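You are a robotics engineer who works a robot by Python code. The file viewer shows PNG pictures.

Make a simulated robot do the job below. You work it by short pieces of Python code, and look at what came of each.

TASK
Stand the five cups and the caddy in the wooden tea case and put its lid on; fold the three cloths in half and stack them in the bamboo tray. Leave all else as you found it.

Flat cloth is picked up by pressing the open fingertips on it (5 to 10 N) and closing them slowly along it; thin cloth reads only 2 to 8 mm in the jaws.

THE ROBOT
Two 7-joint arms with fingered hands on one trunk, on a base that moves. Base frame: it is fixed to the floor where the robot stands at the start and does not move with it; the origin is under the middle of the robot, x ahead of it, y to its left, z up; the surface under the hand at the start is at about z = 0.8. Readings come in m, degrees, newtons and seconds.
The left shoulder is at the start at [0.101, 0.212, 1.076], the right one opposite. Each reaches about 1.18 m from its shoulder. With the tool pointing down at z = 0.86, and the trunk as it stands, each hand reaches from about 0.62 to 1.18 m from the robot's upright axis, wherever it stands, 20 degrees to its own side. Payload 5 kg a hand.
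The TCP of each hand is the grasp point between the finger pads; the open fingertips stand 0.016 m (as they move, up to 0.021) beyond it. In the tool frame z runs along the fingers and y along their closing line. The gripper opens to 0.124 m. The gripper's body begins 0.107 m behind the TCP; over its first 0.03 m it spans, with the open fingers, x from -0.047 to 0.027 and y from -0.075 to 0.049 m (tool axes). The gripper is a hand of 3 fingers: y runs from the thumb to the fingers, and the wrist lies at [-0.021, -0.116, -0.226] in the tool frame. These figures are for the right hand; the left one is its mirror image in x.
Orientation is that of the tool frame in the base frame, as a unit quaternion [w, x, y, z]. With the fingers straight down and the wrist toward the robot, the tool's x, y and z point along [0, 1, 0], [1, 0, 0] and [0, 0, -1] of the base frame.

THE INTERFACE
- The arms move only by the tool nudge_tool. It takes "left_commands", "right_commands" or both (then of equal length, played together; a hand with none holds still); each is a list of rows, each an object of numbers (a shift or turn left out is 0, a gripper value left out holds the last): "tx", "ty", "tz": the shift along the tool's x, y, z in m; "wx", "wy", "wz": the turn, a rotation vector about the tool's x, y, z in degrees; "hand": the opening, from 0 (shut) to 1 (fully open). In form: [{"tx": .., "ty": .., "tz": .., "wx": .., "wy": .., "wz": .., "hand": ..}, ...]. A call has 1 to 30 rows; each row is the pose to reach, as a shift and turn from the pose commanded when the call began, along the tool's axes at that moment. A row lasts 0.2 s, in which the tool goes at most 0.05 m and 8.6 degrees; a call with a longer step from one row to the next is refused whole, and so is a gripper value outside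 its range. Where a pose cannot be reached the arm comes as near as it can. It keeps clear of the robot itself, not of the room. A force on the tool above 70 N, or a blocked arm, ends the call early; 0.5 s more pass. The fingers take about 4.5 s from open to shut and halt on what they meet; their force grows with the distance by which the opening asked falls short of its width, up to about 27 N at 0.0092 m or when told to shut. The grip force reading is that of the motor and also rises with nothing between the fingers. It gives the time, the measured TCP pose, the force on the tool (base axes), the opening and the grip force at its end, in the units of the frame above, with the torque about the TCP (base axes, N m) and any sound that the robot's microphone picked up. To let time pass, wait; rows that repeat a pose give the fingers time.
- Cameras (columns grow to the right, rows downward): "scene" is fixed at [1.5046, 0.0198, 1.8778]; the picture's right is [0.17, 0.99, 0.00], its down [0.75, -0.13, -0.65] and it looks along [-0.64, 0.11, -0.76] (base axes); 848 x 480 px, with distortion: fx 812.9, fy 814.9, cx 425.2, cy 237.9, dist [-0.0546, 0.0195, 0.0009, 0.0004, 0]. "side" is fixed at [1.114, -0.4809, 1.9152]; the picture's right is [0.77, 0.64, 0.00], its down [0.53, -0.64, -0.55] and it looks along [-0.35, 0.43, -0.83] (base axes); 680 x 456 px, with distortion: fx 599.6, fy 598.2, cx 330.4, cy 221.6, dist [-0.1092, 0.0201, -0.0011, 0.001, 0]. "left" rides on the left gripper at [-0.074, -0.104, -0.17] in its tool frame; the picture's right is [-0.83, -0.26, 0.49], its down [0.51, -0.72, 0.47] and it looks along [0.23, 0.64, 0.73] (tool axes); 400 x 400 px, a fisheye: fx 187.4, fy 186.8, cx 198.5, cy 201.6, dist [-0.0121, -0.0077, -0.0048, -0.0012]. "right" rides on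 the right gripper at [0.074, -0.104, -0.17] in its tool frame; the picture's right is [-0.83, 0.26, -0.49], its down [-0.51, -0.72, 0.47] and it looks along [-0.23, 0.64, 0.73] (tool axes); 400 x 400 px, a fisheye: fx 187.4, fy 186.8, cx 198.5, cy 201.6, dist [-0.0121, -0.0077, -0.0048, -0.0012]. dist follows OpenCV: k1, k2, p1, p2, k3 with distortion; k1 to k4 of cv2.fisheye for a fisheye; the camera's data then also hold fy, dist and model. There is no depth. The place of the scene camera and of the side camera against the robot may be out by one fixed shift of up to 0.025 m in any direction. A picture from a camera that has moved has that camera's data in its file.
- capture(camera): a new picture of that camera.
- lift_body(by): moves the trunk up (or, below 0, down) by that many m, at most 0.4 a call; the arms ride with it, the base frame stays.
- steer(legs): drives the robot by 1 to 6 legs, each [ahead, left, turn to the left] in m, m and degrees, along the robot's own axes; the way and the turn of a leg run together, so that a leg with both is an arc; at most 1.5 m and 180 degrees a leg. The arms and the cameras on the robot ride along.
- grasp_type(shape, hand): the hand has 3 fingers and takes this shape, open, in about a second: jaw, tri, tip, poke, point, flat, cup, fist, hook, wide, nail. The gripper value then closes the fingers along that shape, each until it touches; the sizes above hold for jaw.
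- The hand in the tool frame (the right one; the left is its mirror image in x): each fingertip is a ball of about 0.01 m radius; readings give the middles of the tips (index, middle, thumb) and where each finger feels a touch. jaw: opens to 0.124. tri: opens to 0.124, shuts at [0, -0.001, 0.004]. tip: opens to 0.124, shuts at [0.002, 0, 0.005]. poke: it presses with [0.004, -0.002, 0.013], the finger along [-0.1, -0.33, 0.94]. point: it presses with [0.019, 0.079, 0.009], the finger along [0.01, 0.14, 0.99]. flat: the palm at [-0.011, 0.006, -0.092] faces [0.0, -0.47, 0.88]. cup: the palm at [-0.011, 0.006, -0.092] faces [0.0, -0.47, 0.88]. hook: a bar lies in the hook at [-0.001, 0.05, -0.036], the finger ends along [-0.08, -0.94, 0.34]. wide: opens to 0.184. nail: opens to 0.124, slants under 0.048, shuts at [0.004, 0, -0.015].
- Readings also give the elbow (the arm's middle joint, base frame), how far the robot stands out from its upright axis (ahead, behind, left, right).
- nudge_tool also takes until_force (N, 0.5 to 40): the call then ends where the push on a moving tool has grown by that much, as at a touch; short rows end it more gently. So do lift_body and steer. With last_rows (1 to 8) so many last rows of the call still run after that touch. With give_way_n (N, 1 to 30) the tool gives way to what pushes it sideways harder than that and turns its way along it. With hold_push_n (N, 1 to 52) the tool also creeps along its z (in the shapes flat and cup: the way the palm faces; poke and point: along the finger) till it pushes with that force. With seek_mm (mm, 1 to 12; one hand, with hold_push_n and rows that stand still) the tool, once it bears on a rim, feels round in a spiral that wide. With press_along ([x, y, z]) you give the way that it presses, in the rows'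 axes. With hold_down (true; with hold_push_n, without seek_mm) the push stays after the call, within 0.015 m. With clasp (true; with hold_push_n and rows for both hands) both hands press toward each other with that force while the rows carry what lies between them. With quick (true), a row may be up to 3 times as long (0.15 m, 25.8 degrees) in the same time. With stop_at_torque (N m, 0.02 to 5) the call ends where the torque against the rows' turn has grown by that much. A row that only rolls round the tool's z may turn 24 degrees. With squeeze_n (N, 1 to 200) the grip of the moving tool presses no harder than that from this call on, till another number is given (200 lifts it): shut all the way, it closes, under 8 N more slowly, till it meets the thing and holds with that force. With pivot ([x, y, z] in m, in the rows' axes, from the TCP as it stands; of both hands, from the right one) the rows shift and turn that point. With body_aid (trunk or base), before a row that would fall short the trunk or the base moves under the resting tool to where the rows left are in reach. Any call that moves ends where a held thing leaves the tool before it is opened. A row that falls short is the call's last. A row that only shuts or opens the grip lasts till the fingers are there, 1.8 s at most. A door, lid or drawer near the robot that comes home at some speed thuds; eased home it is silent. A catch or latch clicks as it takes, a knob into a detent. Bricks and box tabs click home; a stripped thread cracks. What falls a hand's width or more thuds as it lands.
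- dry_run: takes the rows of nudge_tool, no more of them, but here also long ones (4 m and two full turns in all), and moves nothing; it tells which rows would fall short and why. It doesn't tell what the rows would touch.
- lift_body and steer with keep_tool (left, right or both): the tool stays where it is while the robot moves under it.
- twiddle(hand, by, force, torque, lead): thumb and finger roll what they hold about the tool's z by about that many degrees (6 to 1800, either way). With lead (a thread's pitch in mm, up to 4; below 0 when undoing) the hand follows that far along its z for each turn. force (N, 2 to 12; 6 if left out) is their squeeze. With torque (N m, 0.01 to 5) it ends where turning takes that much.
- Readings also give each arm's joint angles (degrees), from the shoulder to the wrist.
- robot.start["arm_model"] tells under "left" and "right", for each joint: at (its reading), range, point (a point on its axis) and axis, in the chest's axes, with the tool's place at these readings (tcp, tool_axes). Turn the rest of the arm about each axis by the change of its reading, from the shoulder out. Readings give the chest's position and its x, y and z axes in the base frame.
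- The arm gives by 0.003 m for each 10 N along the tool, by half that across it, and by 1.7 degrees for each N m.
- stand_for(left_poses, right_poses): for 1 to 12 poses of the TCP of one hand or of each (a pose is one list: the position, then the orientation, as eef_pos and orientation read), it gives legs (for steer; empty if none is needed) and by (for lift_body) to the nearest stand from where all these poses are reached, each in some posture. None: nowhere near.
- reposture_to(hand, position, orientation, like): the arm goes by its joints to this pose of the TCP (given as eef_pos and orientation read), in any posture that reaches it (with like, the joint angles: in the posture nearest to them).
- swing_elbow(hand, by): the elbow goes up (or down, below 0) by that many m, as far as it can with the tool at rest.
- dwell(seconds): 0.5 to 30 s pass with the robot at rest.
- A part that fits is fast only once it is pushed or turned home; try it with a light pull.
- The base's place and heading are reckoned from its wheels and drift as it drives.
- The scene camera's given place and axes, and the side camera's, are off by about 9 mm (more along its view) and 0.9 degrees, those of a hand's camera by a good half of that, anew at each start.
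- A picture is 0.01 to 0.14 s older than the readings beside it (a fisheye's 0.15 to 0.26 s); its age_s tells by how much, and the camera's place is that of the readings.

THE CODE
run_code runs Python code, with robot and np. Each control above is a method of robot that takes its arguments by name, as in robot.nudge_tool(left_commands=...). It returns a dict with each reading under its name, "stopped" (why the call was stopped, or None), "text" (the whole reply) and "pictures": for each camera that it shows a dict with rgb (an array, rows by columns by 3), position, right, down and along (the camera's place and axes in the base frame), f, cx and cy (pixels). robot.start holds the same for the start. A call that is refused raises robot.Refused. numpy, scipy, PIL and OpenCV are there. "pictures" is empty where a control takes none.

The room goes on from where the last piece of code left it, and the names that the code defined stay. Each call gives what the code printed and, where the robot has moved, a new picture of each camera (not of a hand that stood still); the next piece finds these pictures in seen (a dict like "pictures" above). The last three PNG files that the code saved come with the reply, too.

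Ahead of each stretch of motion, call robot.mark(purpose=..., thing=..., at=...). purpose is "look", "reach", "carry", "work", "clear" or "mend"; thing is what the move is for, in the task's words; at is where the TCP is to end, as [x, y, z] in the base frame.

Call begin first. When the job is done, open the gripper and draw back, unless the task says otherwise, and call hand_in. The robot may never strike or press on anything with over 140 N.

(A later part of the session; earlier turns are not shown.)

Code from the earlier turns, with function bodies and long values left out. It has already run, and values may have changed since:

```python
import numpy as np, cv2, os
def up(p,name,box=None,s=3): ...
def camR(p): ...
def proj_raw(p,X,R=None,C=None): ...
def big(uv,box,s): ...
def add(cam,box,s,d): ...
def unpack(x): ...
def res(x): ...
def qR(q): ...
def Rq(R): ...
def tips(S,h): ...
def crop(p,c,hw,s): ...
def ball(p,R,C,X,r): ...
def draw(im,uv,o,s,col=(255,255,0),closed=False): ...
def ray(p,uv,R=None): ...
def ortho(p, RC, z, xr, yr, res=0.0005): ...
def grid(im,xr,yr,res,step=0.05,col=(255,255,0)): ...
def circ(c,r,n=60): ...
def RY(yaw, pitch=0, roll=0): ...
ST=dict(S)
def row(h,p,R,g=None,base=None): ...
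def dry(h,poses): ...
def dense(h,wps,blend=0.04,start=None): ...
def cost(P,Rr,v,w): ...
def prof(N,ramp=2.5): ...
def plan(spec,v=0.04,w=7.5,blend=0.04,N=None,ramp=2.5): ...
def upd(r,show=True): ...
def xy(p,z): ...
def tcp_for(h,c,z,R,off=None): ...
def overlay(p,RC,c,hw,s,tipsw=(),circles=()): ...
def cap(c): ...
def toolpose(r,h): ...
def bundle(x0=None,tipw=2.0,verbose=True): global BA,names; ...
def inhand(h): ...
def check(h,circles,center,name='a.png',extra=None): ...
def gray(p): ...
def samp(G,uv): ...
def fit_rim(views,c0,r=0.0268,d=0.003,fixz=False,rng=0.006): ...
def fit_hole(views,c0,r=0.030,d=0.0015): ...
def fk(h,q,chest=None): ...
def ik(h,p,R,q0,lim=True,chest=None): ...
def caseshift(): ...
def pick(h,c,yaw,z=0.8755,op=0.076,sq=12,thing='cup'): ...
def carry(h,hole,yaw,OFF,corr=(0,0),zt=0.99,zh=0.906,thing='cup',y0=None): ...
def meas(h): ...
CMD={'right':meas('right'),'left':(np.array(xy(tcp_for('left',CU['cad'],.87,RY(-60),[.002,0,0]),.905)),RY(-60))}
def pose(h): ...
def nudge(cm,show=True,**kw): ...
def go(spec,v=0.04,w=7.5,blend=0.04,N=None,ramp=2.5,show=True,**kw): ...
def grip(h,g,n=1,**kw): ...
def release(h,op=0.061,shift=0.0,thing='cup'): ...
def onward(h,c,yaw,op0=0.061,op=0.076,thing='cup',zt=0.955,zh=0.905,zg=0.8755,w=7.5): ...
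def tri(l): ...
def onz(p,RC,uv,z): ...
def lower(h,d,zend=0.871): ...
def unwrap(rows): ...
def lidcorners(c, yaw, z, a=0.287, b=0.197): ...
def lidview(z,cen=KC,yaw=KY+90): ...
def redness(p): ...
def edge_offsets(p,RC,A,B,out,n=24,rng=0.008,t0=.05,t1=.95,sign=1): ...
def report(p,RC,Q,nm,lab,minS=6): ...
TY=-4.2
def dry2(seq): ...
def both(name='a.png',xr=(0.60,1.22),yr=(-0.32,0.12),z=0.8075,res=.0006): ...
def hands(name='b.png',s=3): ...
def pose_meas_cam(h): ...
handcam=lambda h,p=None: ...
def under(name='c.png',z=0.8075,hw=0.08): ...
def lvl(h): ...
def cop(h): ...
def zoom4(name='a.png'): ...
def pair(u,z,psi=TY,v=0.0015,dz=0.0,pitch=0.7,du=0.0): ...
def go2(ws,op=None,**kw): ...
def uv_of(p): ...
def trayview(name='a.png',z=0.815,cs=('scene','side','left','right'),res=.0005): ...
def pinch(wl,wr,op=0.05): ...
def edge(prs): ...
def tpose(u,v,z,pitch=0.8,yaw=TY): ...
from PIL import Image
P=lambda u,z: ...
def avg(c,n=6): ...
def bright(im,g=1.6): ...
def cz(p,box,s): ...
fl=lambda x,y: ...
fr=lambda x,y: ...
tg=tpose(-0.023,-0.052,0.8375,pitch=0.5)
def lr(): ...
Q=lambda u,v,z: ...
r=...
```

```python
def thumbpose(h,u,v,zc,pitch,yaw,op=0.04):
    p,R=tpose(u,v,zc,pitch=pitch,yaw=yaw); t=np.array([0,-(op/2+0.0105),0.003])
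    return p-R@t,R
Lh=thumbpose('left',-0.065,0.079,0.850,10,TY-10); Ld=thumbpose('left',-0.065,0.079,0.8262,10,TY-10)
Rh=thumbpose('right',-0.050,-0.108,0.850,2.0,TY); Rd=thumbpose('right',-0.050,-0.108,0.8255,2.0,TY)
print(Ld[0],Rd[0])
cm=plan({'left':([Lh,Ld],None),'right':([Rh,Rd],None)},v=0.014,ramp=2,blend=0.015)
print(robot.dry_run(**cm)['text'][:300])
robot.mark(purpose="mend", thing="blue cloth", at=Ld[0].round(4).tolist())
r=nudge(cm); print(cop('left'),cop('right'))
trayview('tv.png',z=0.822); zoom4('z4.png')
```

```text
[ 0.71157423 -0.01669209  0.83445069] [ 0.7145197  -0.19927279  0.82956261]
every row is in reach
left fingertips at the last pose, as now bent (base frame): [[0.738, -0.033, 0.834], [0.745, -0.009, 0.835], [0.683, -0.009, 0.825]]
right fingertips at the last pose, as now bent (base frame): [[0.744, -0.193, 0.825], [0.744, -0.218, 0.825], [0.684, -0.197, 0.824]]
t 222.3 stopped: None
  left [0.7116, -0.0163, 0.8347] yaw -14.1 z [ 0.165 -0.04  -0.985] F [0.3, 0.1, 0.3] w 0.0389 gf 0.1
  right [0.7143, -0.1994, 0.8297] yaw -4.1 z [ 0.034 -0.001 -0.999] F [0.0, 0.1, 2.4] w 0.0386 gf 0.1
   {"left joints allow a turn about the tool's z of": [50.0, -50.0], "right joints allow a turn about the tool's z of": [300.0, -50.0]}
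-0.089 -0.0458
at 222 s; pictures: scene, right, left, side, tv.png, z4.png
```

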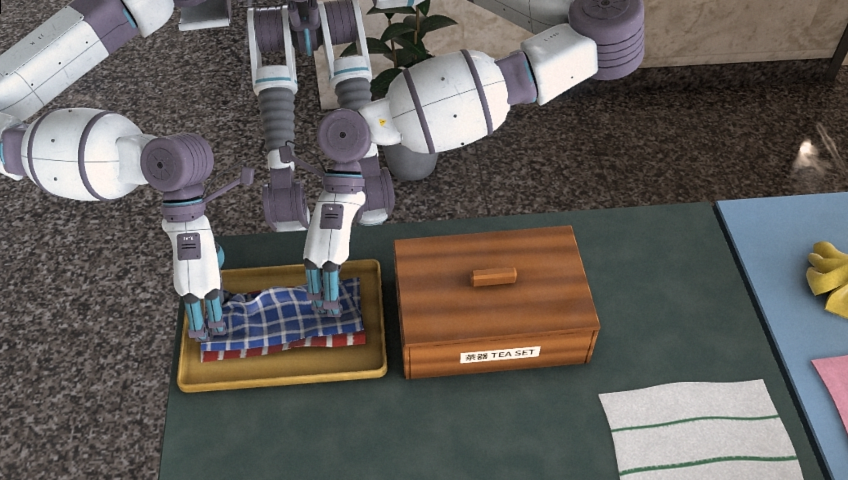

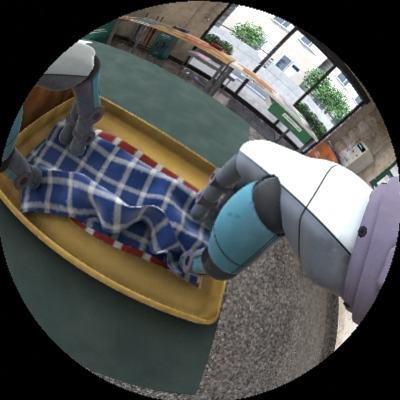

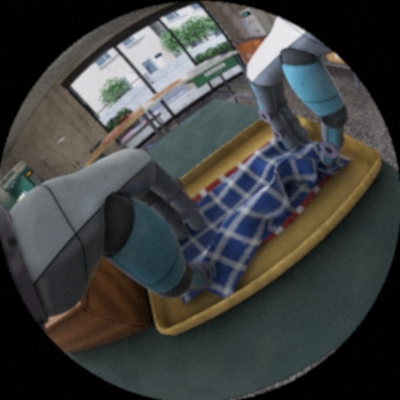

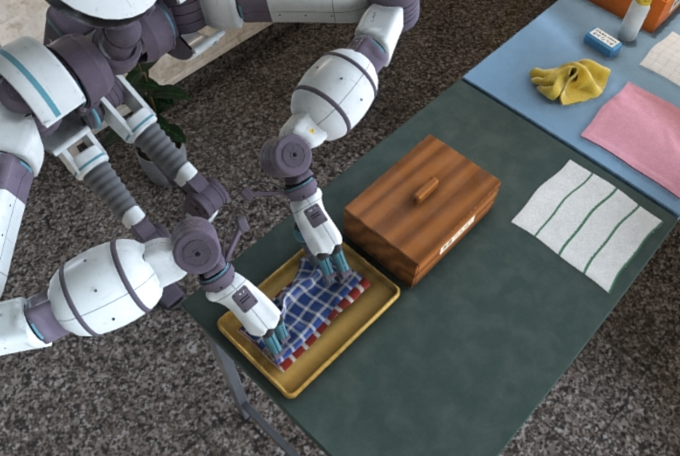

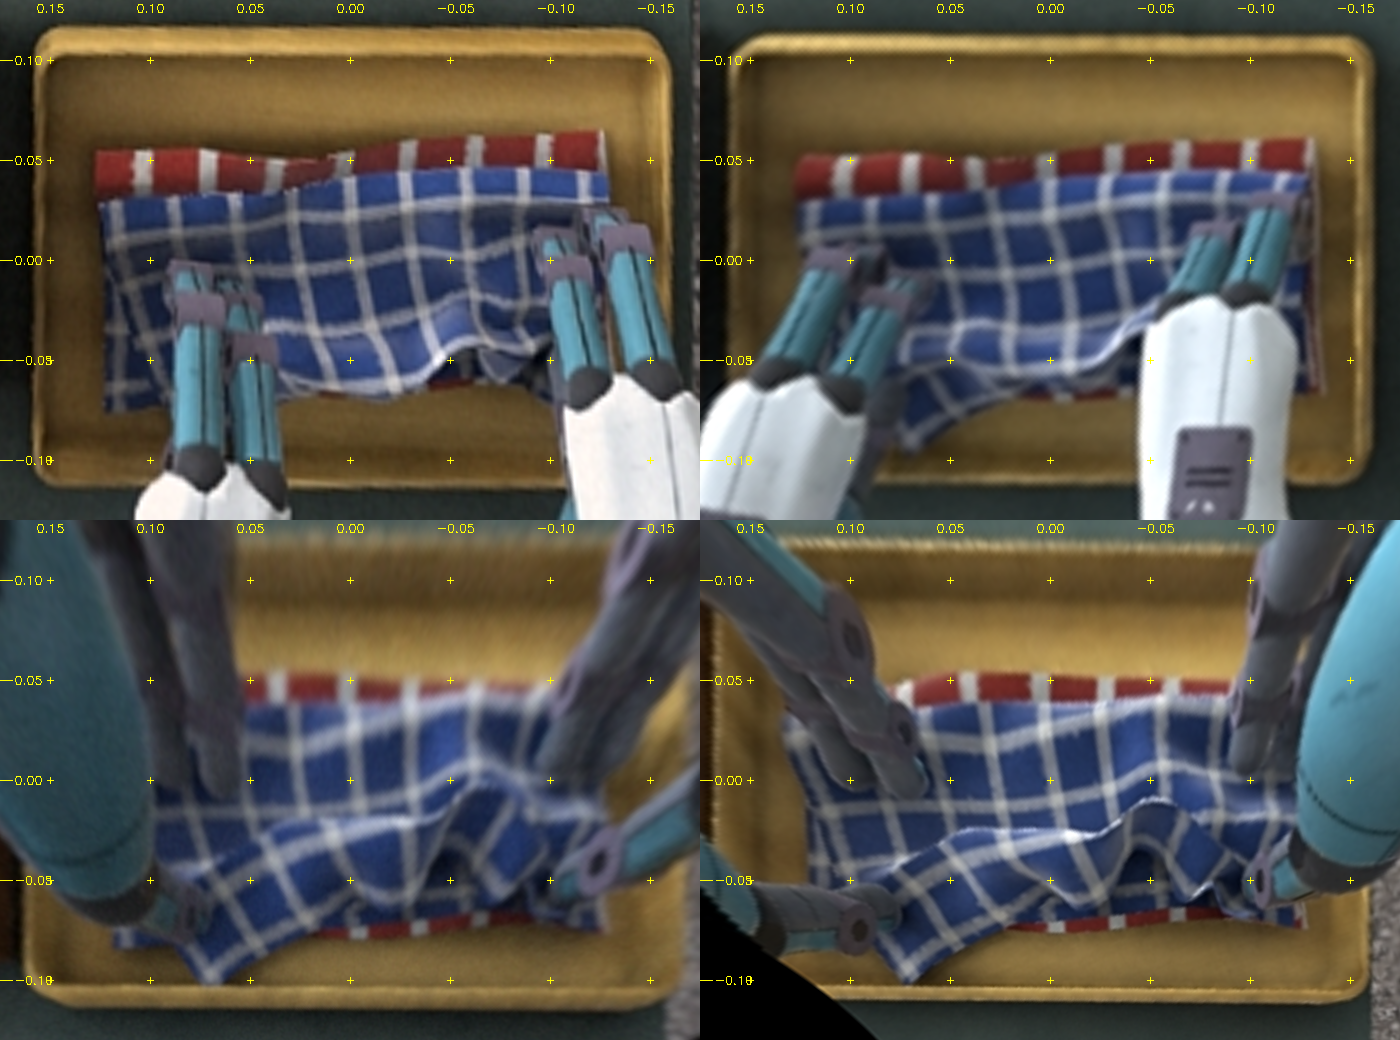

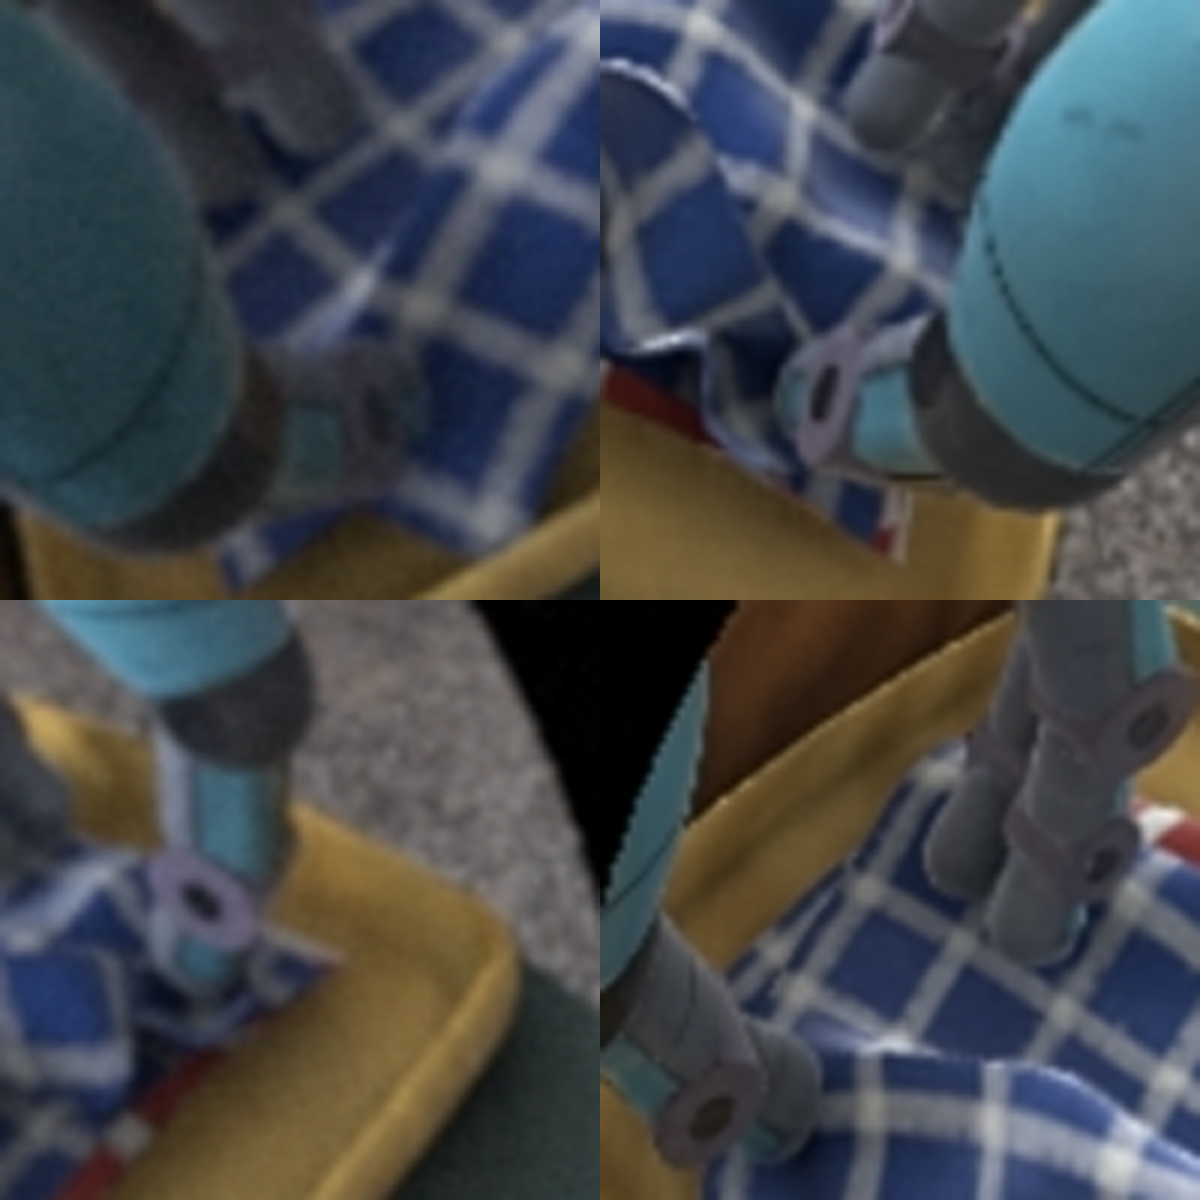

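```python
W=[thumbpose('left',-0.065+0.013*f,0.079+0.030*f,0.8247,10,TY-10) for f in (0,0.12,0.27,0.44,0.61,0.77,0.9,1.0)]
robot.mark(purpose="work", thing="blue cloth", at=W[-1][0].round(4).tolist())
rows=[row('left',*W[0])]+[row('left',*w) for w in W]
r=nudge({'left_commands':rows},hold_push_n=1.6); print(cop('left'),cop('right'))
trayview('tv.png',z=0.822); lr()
```

```text
t 224.6 stopped: None
  left [0.7267, 0.0121, 0.834] yaw -14.1 z [ 0.164 -0.039 -0.986] F [-0.6, -1.2, 3.1] w 0.0383 gf 0.1
  right [0.7143, -0.1994, 0.8295] yaw -4.3 z [ 0.034 -0.001 -0.999] F [0.3, 0.9, 1.6] w 0.0337 gf 0.7
   {"left joints allow a turn about the tool's z of": [50.0, -100.0]}
-0.039 -0.0466
at 225 s; pictures: scene, right, left, side, tv.png, l.png, r.png
```

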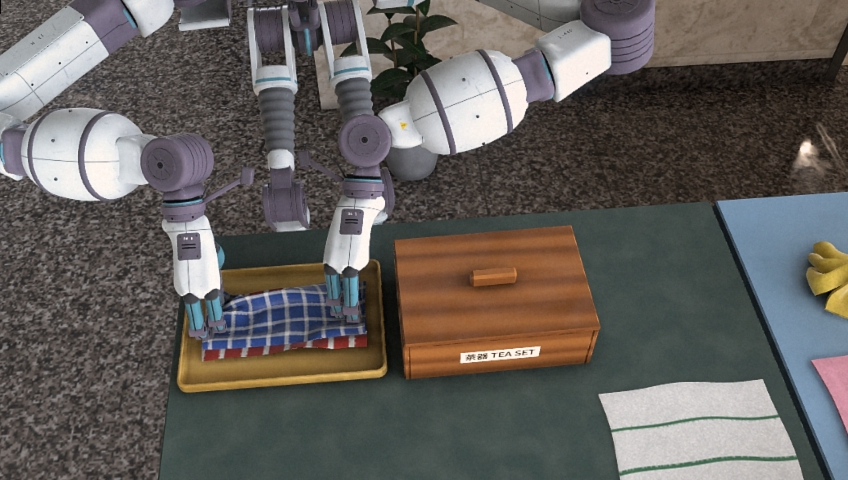

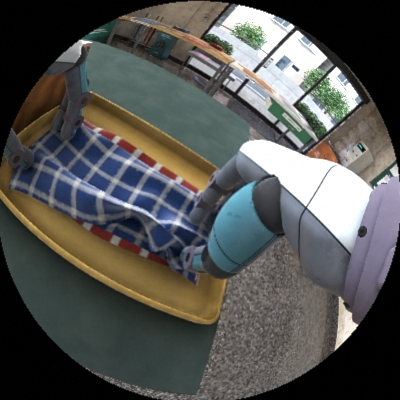

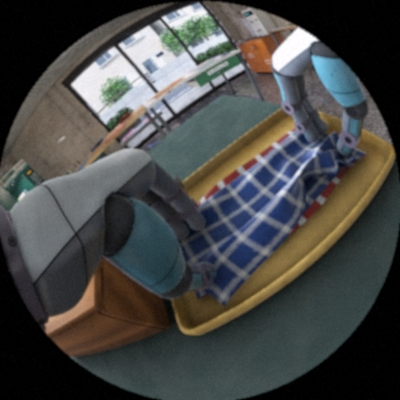

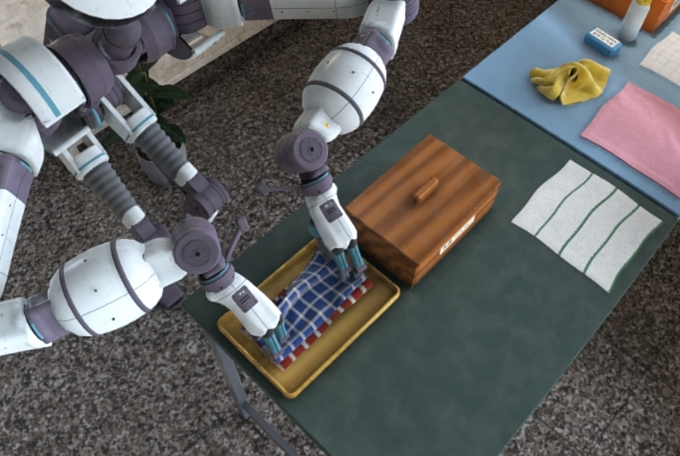

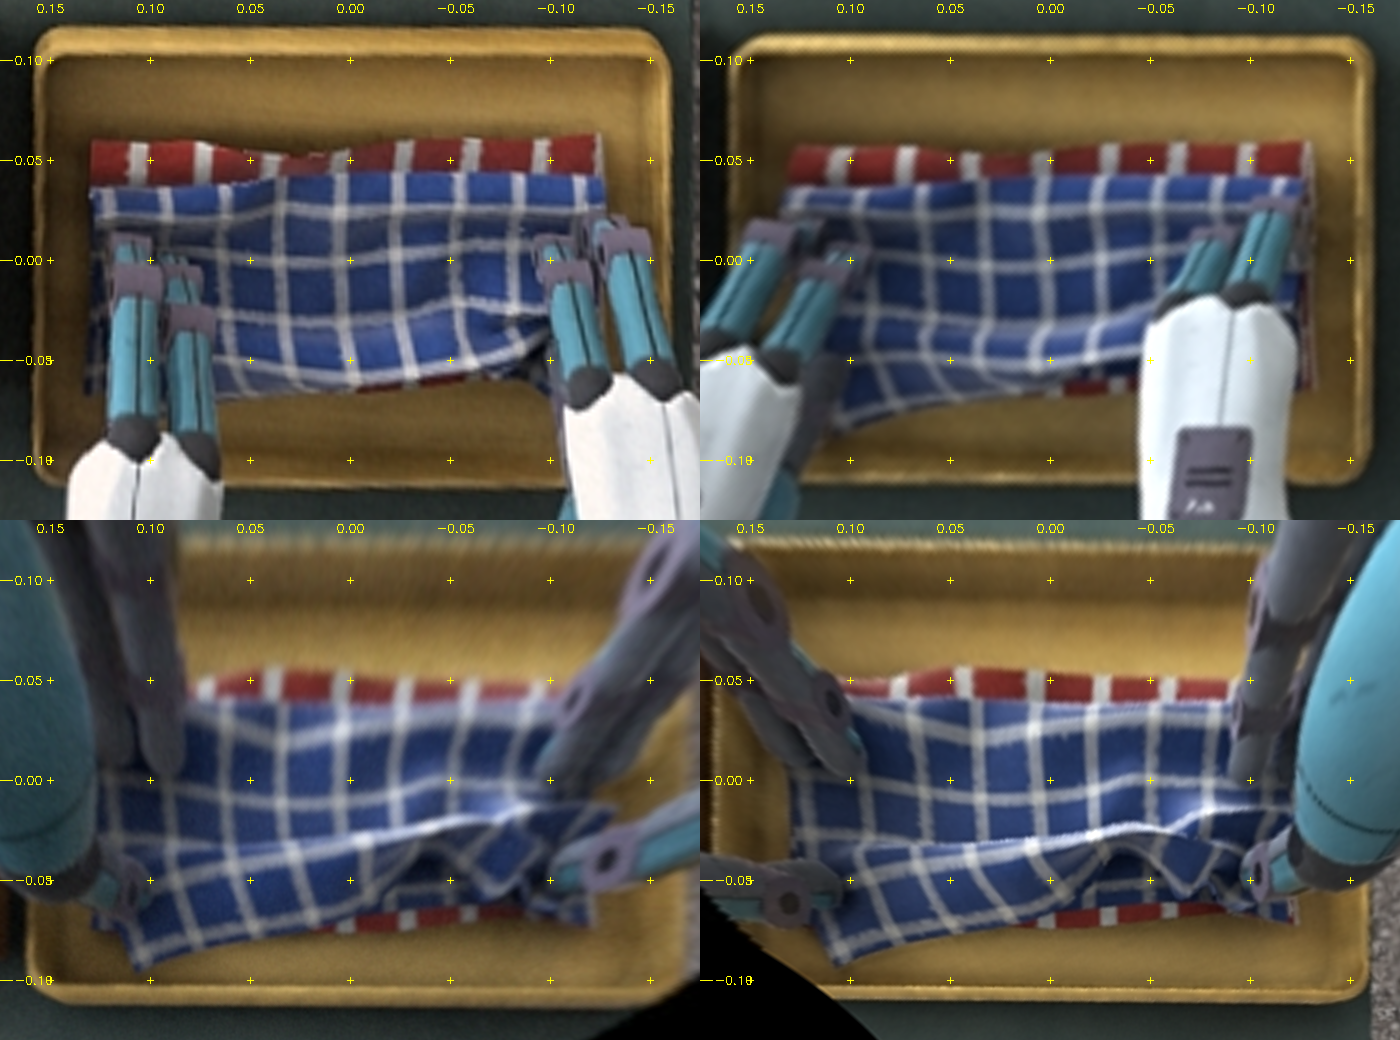

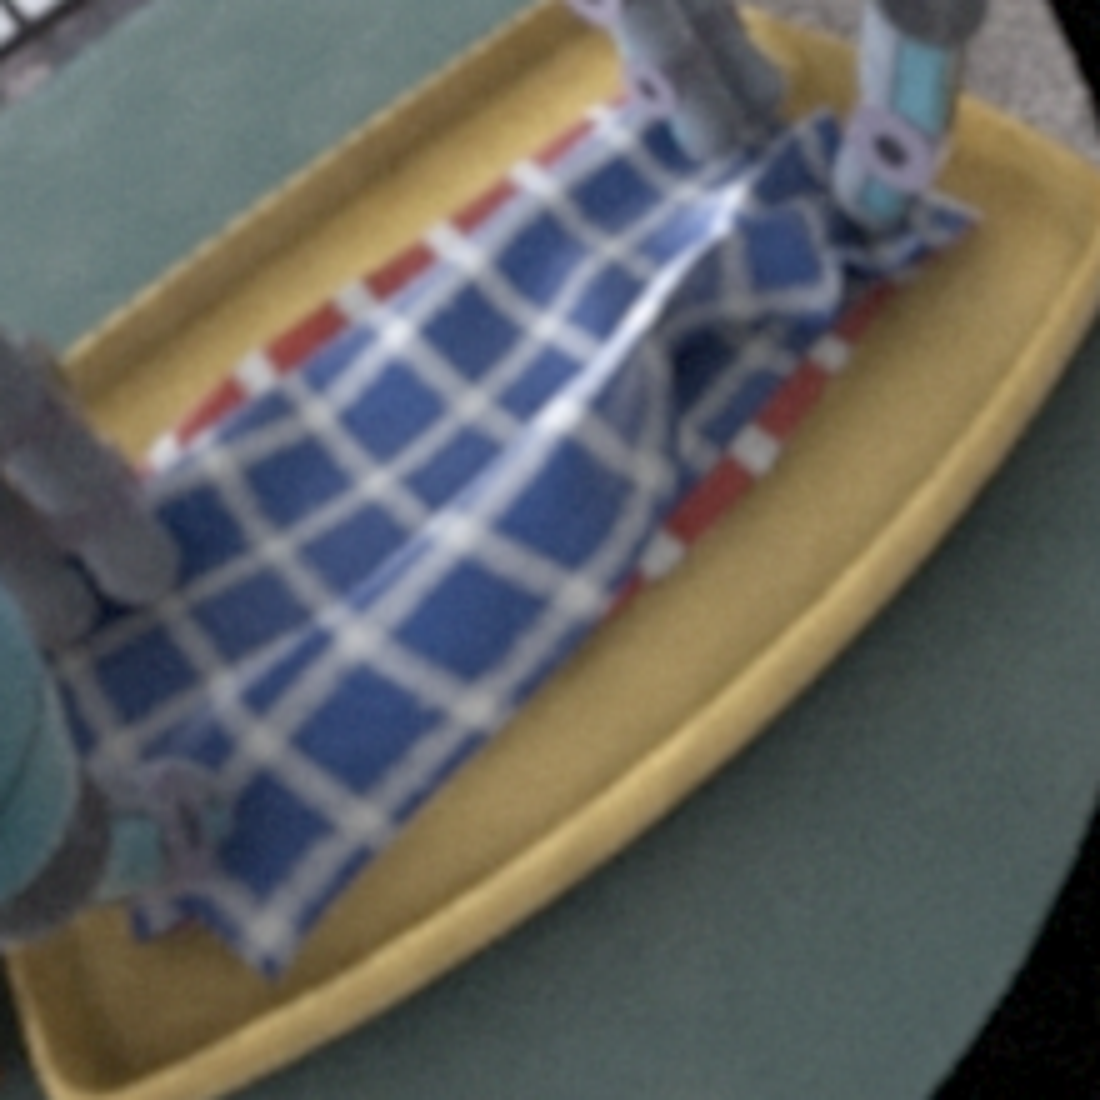

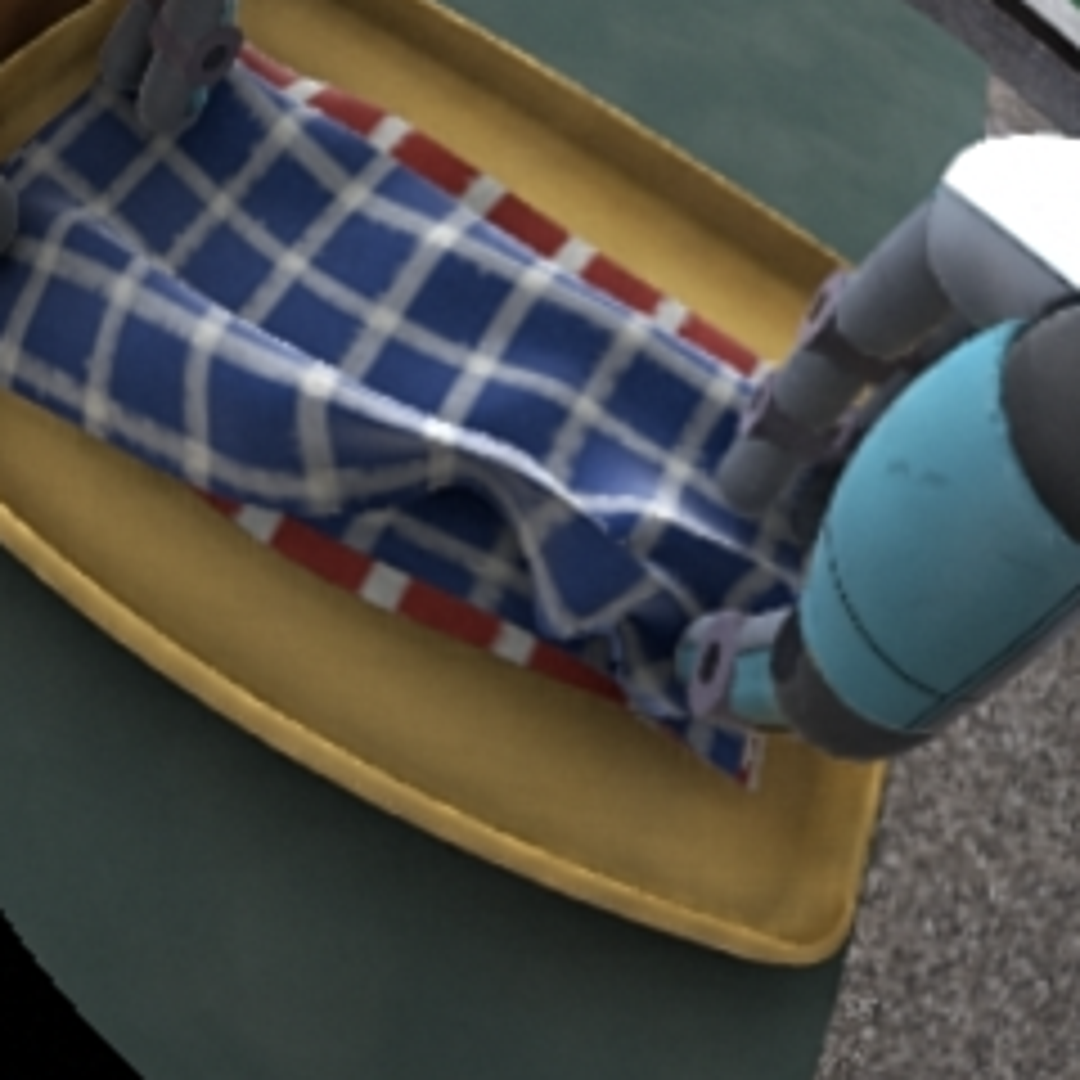

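```python
pl,Rl=meas('left'); pr,Rr=meas('right')
robot.mark(purpose="clear", thing="blue cloth", at=(pr+[0,0,0.05]).round(4).tolist())
CMD['right']=meas('right')
sp={'left':([(pl+[0,0,0.02],Rl),(pl+[0,0,0.055],RY(TY-6,4))],None),'right':([(pr+[0,0,0.02],Rr),(pr+[0,0,0.055],Rr)],None)}
r=go(sp,v=0.016,ramp=1.5)
if r['stopped']: r=go({h:(sp[h][0][1:],None) for h in sp},v=0.016,ramp=1.5)
trayview('tv.png',z=0.822); lr()
```

```text
t 226.0 stopped: None
  left [0.727, 0.0133, 0.8887] yaw -10.2 z [ 0.075 -0.012 -0.997] F [0.2, 0.1, -0.1] w 0.038 gf 0.1
  right [0.715, -0.1997, 0.8844] yaw -4.1 z [ 0.034 -0.001 -0.999] F [-0.2, 0.3, 0.4] w 0.0403 gf 0.0
   {"left joints allow a turn about the tool's z of": [230.0, -130.0], "right joints allow a turn about the tool's z of": [300.0, -50.0]}
at 226 s; pictures: scene, right, left, side, tv.png, l.png, r.png
```

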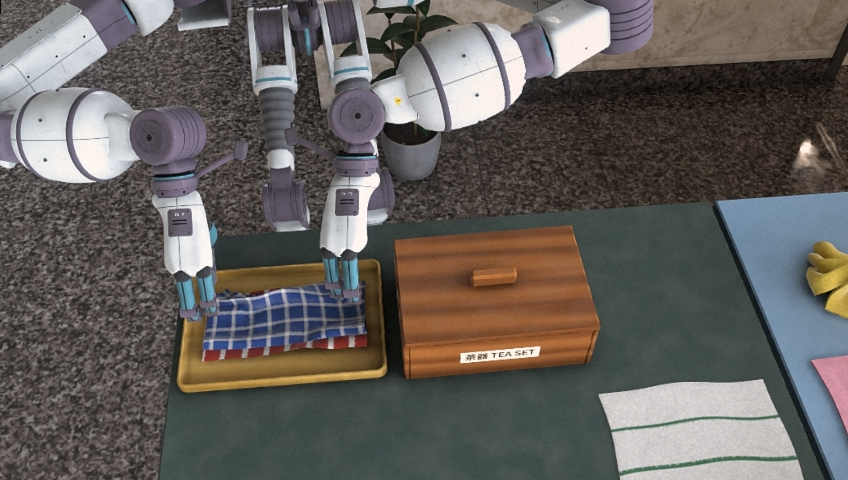

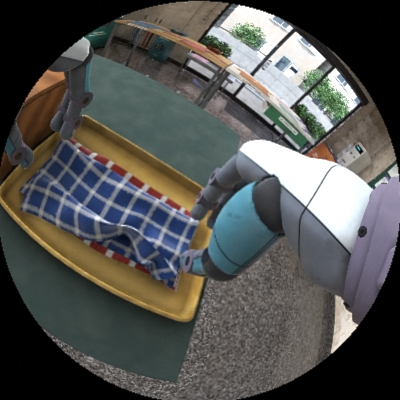

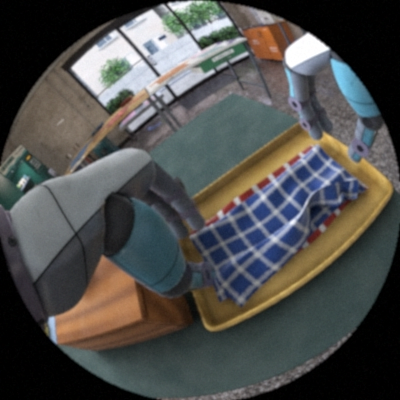

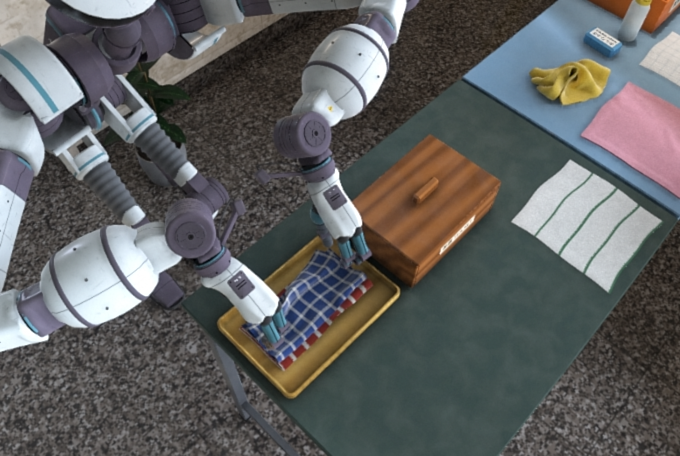

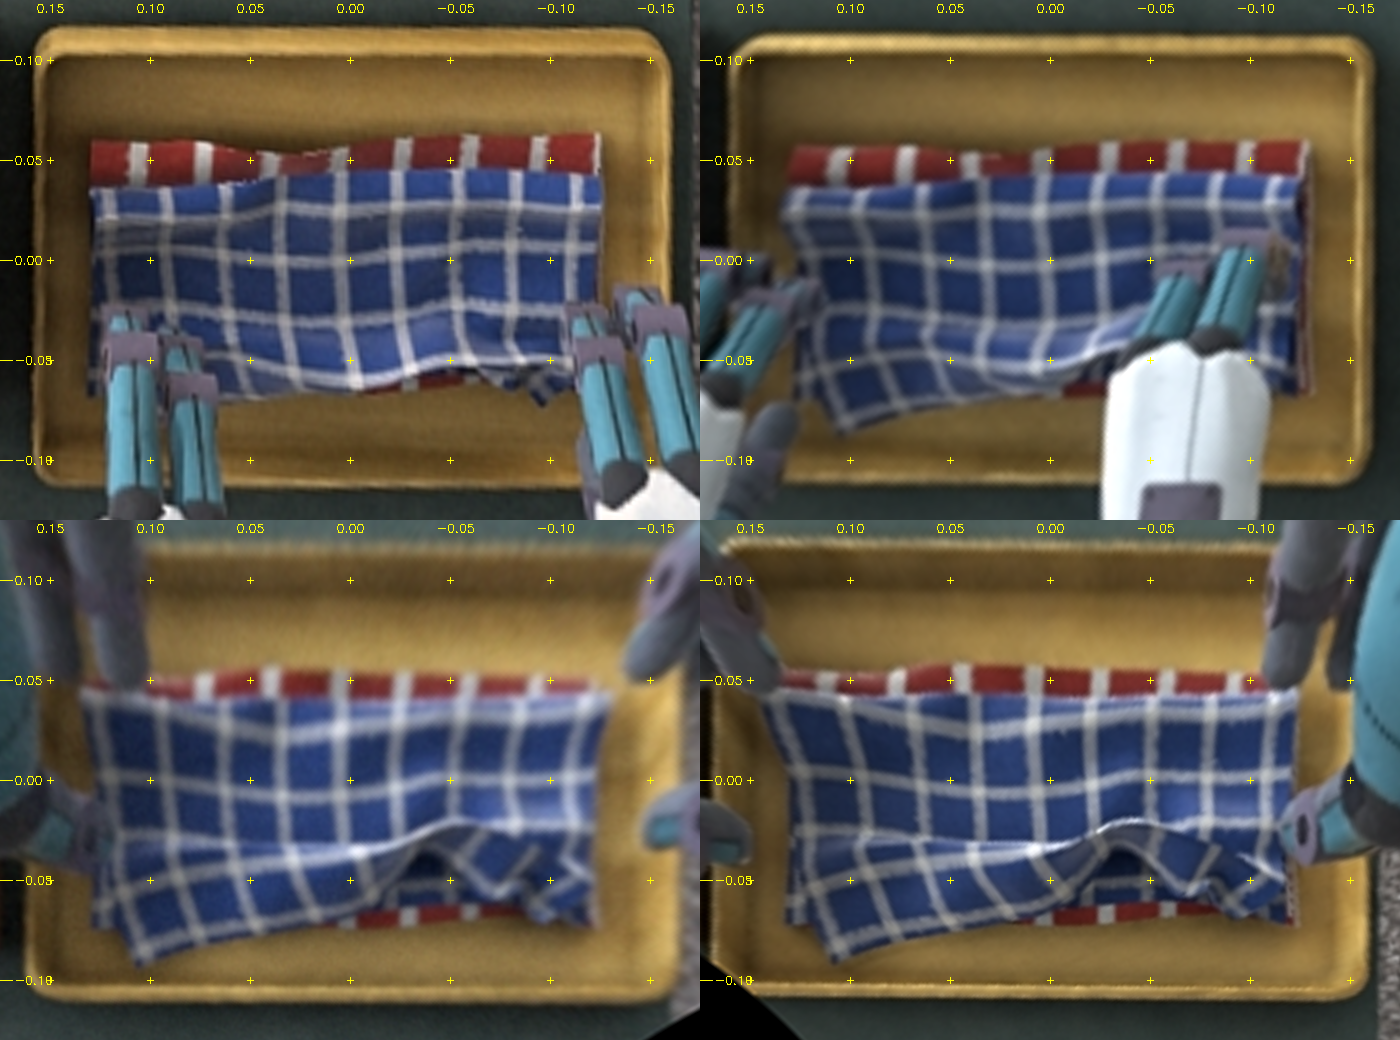

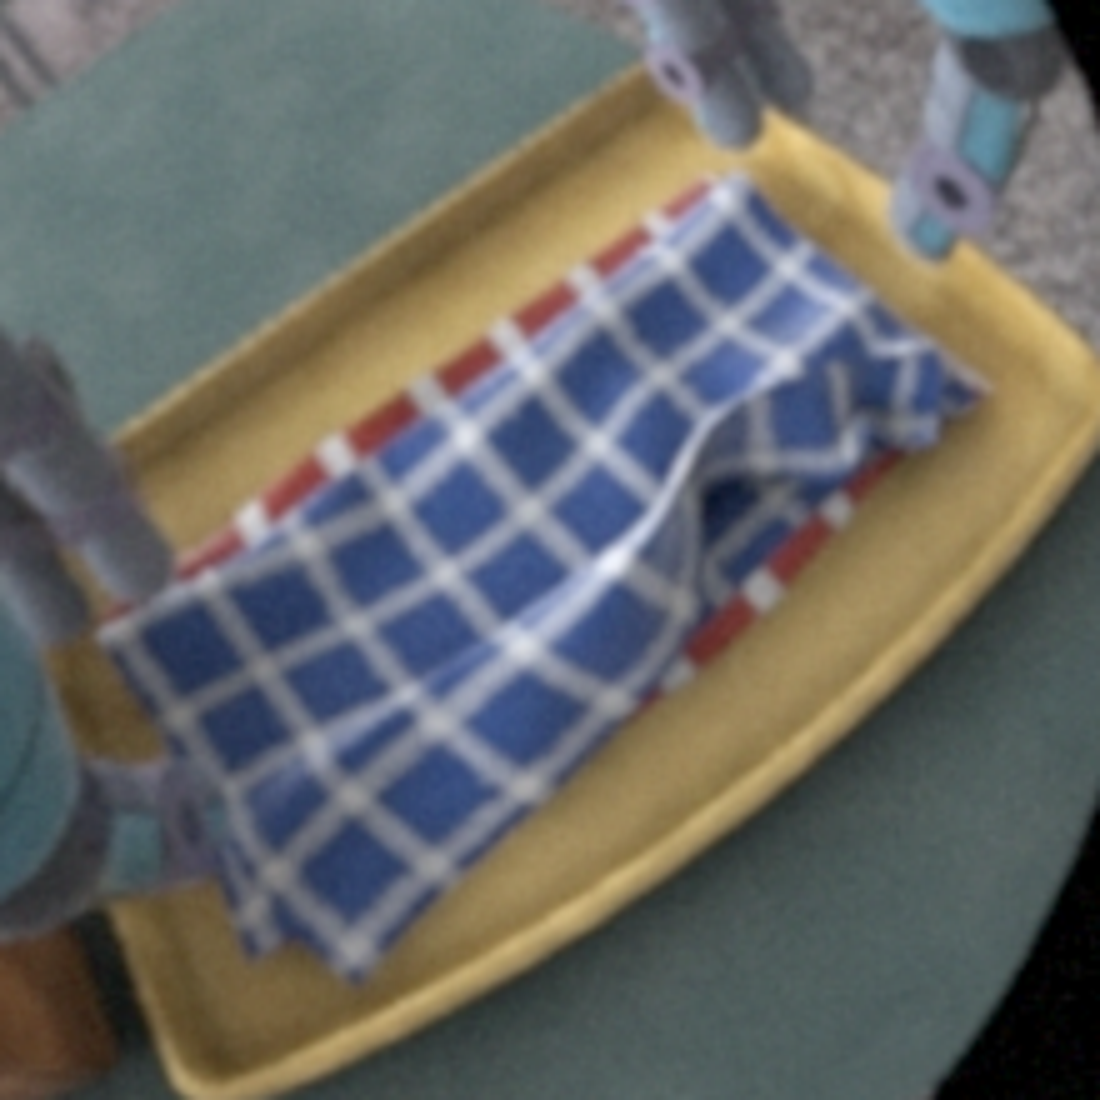

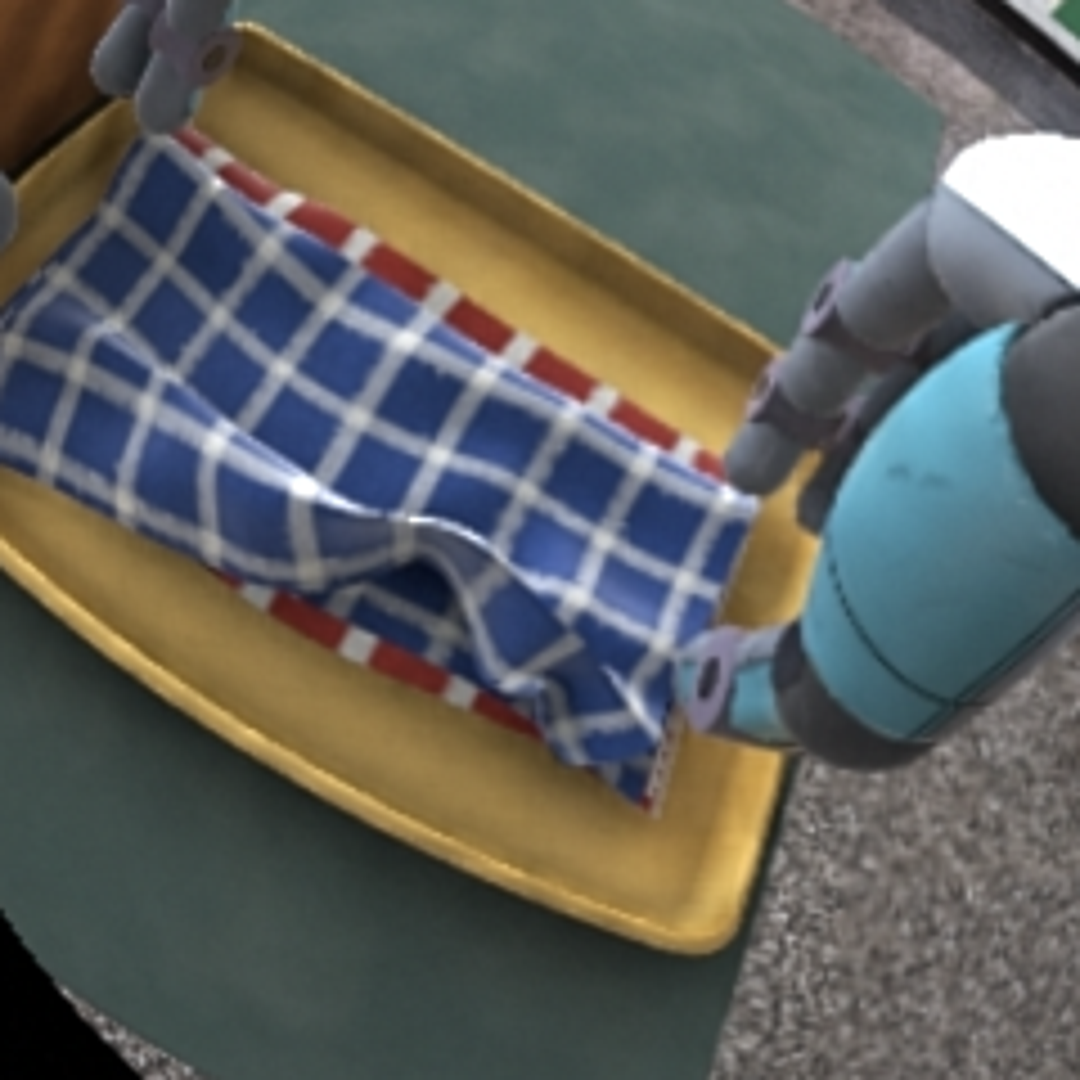

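```python
TL=lambda f,z: thumbpose('left',-0.069+0.009*f,0.101+0.019*f,z,8,TY-6)
TR=lambda f,z: thumbpose('right',-0.058-0.001*f,-0.096-0.021*f,z,8,TY+3)
robot.mark(purpose="reach", thing="blue cloth", at=TL(0,0.8255)[0].round(4).tolist())
cm=plan({'left':([TL(0,0.85),TL(0,0.8252)],None),'right':([TR(0,0.85),TR(0,0.8258)],None)},v=0.014,ramp=2,blend=0.015)
d=robot.dry_run(**cm)['text']; print(d[:60])
if d.startswith('every'):
    r=nudge(cm); print(cop('left'),cop('right'))
    trayview('tv.png',z=0.822); zoom4('z4.png')
```

```text
every row is in reach
left fingertips at the last pose, as n
t 227.5 stopped: None
  left [0.7096, 0.008, 0.8314] yaw -10.2 z [ 0.14  -0.024 -0.99 ] F [0.3, -0.1, 0.8] w 0.038 gf 0.1
  right [0.707, -0.1847, 0.8328] yaw -1.4 z [ 0.137 -0.006 -0.991] F [0.1, 0.3, 1.3] w 0.0403 gf 0.1
   {"left joints allow a turn about the tool's z of": [240.0, -100.0], "right joints allow a turn about the tool's z of": [300.0, -50.0]}
-0.1181 -0.055
at 228 s; pictures: scene, right, left, side, tv.png, z4.png
```

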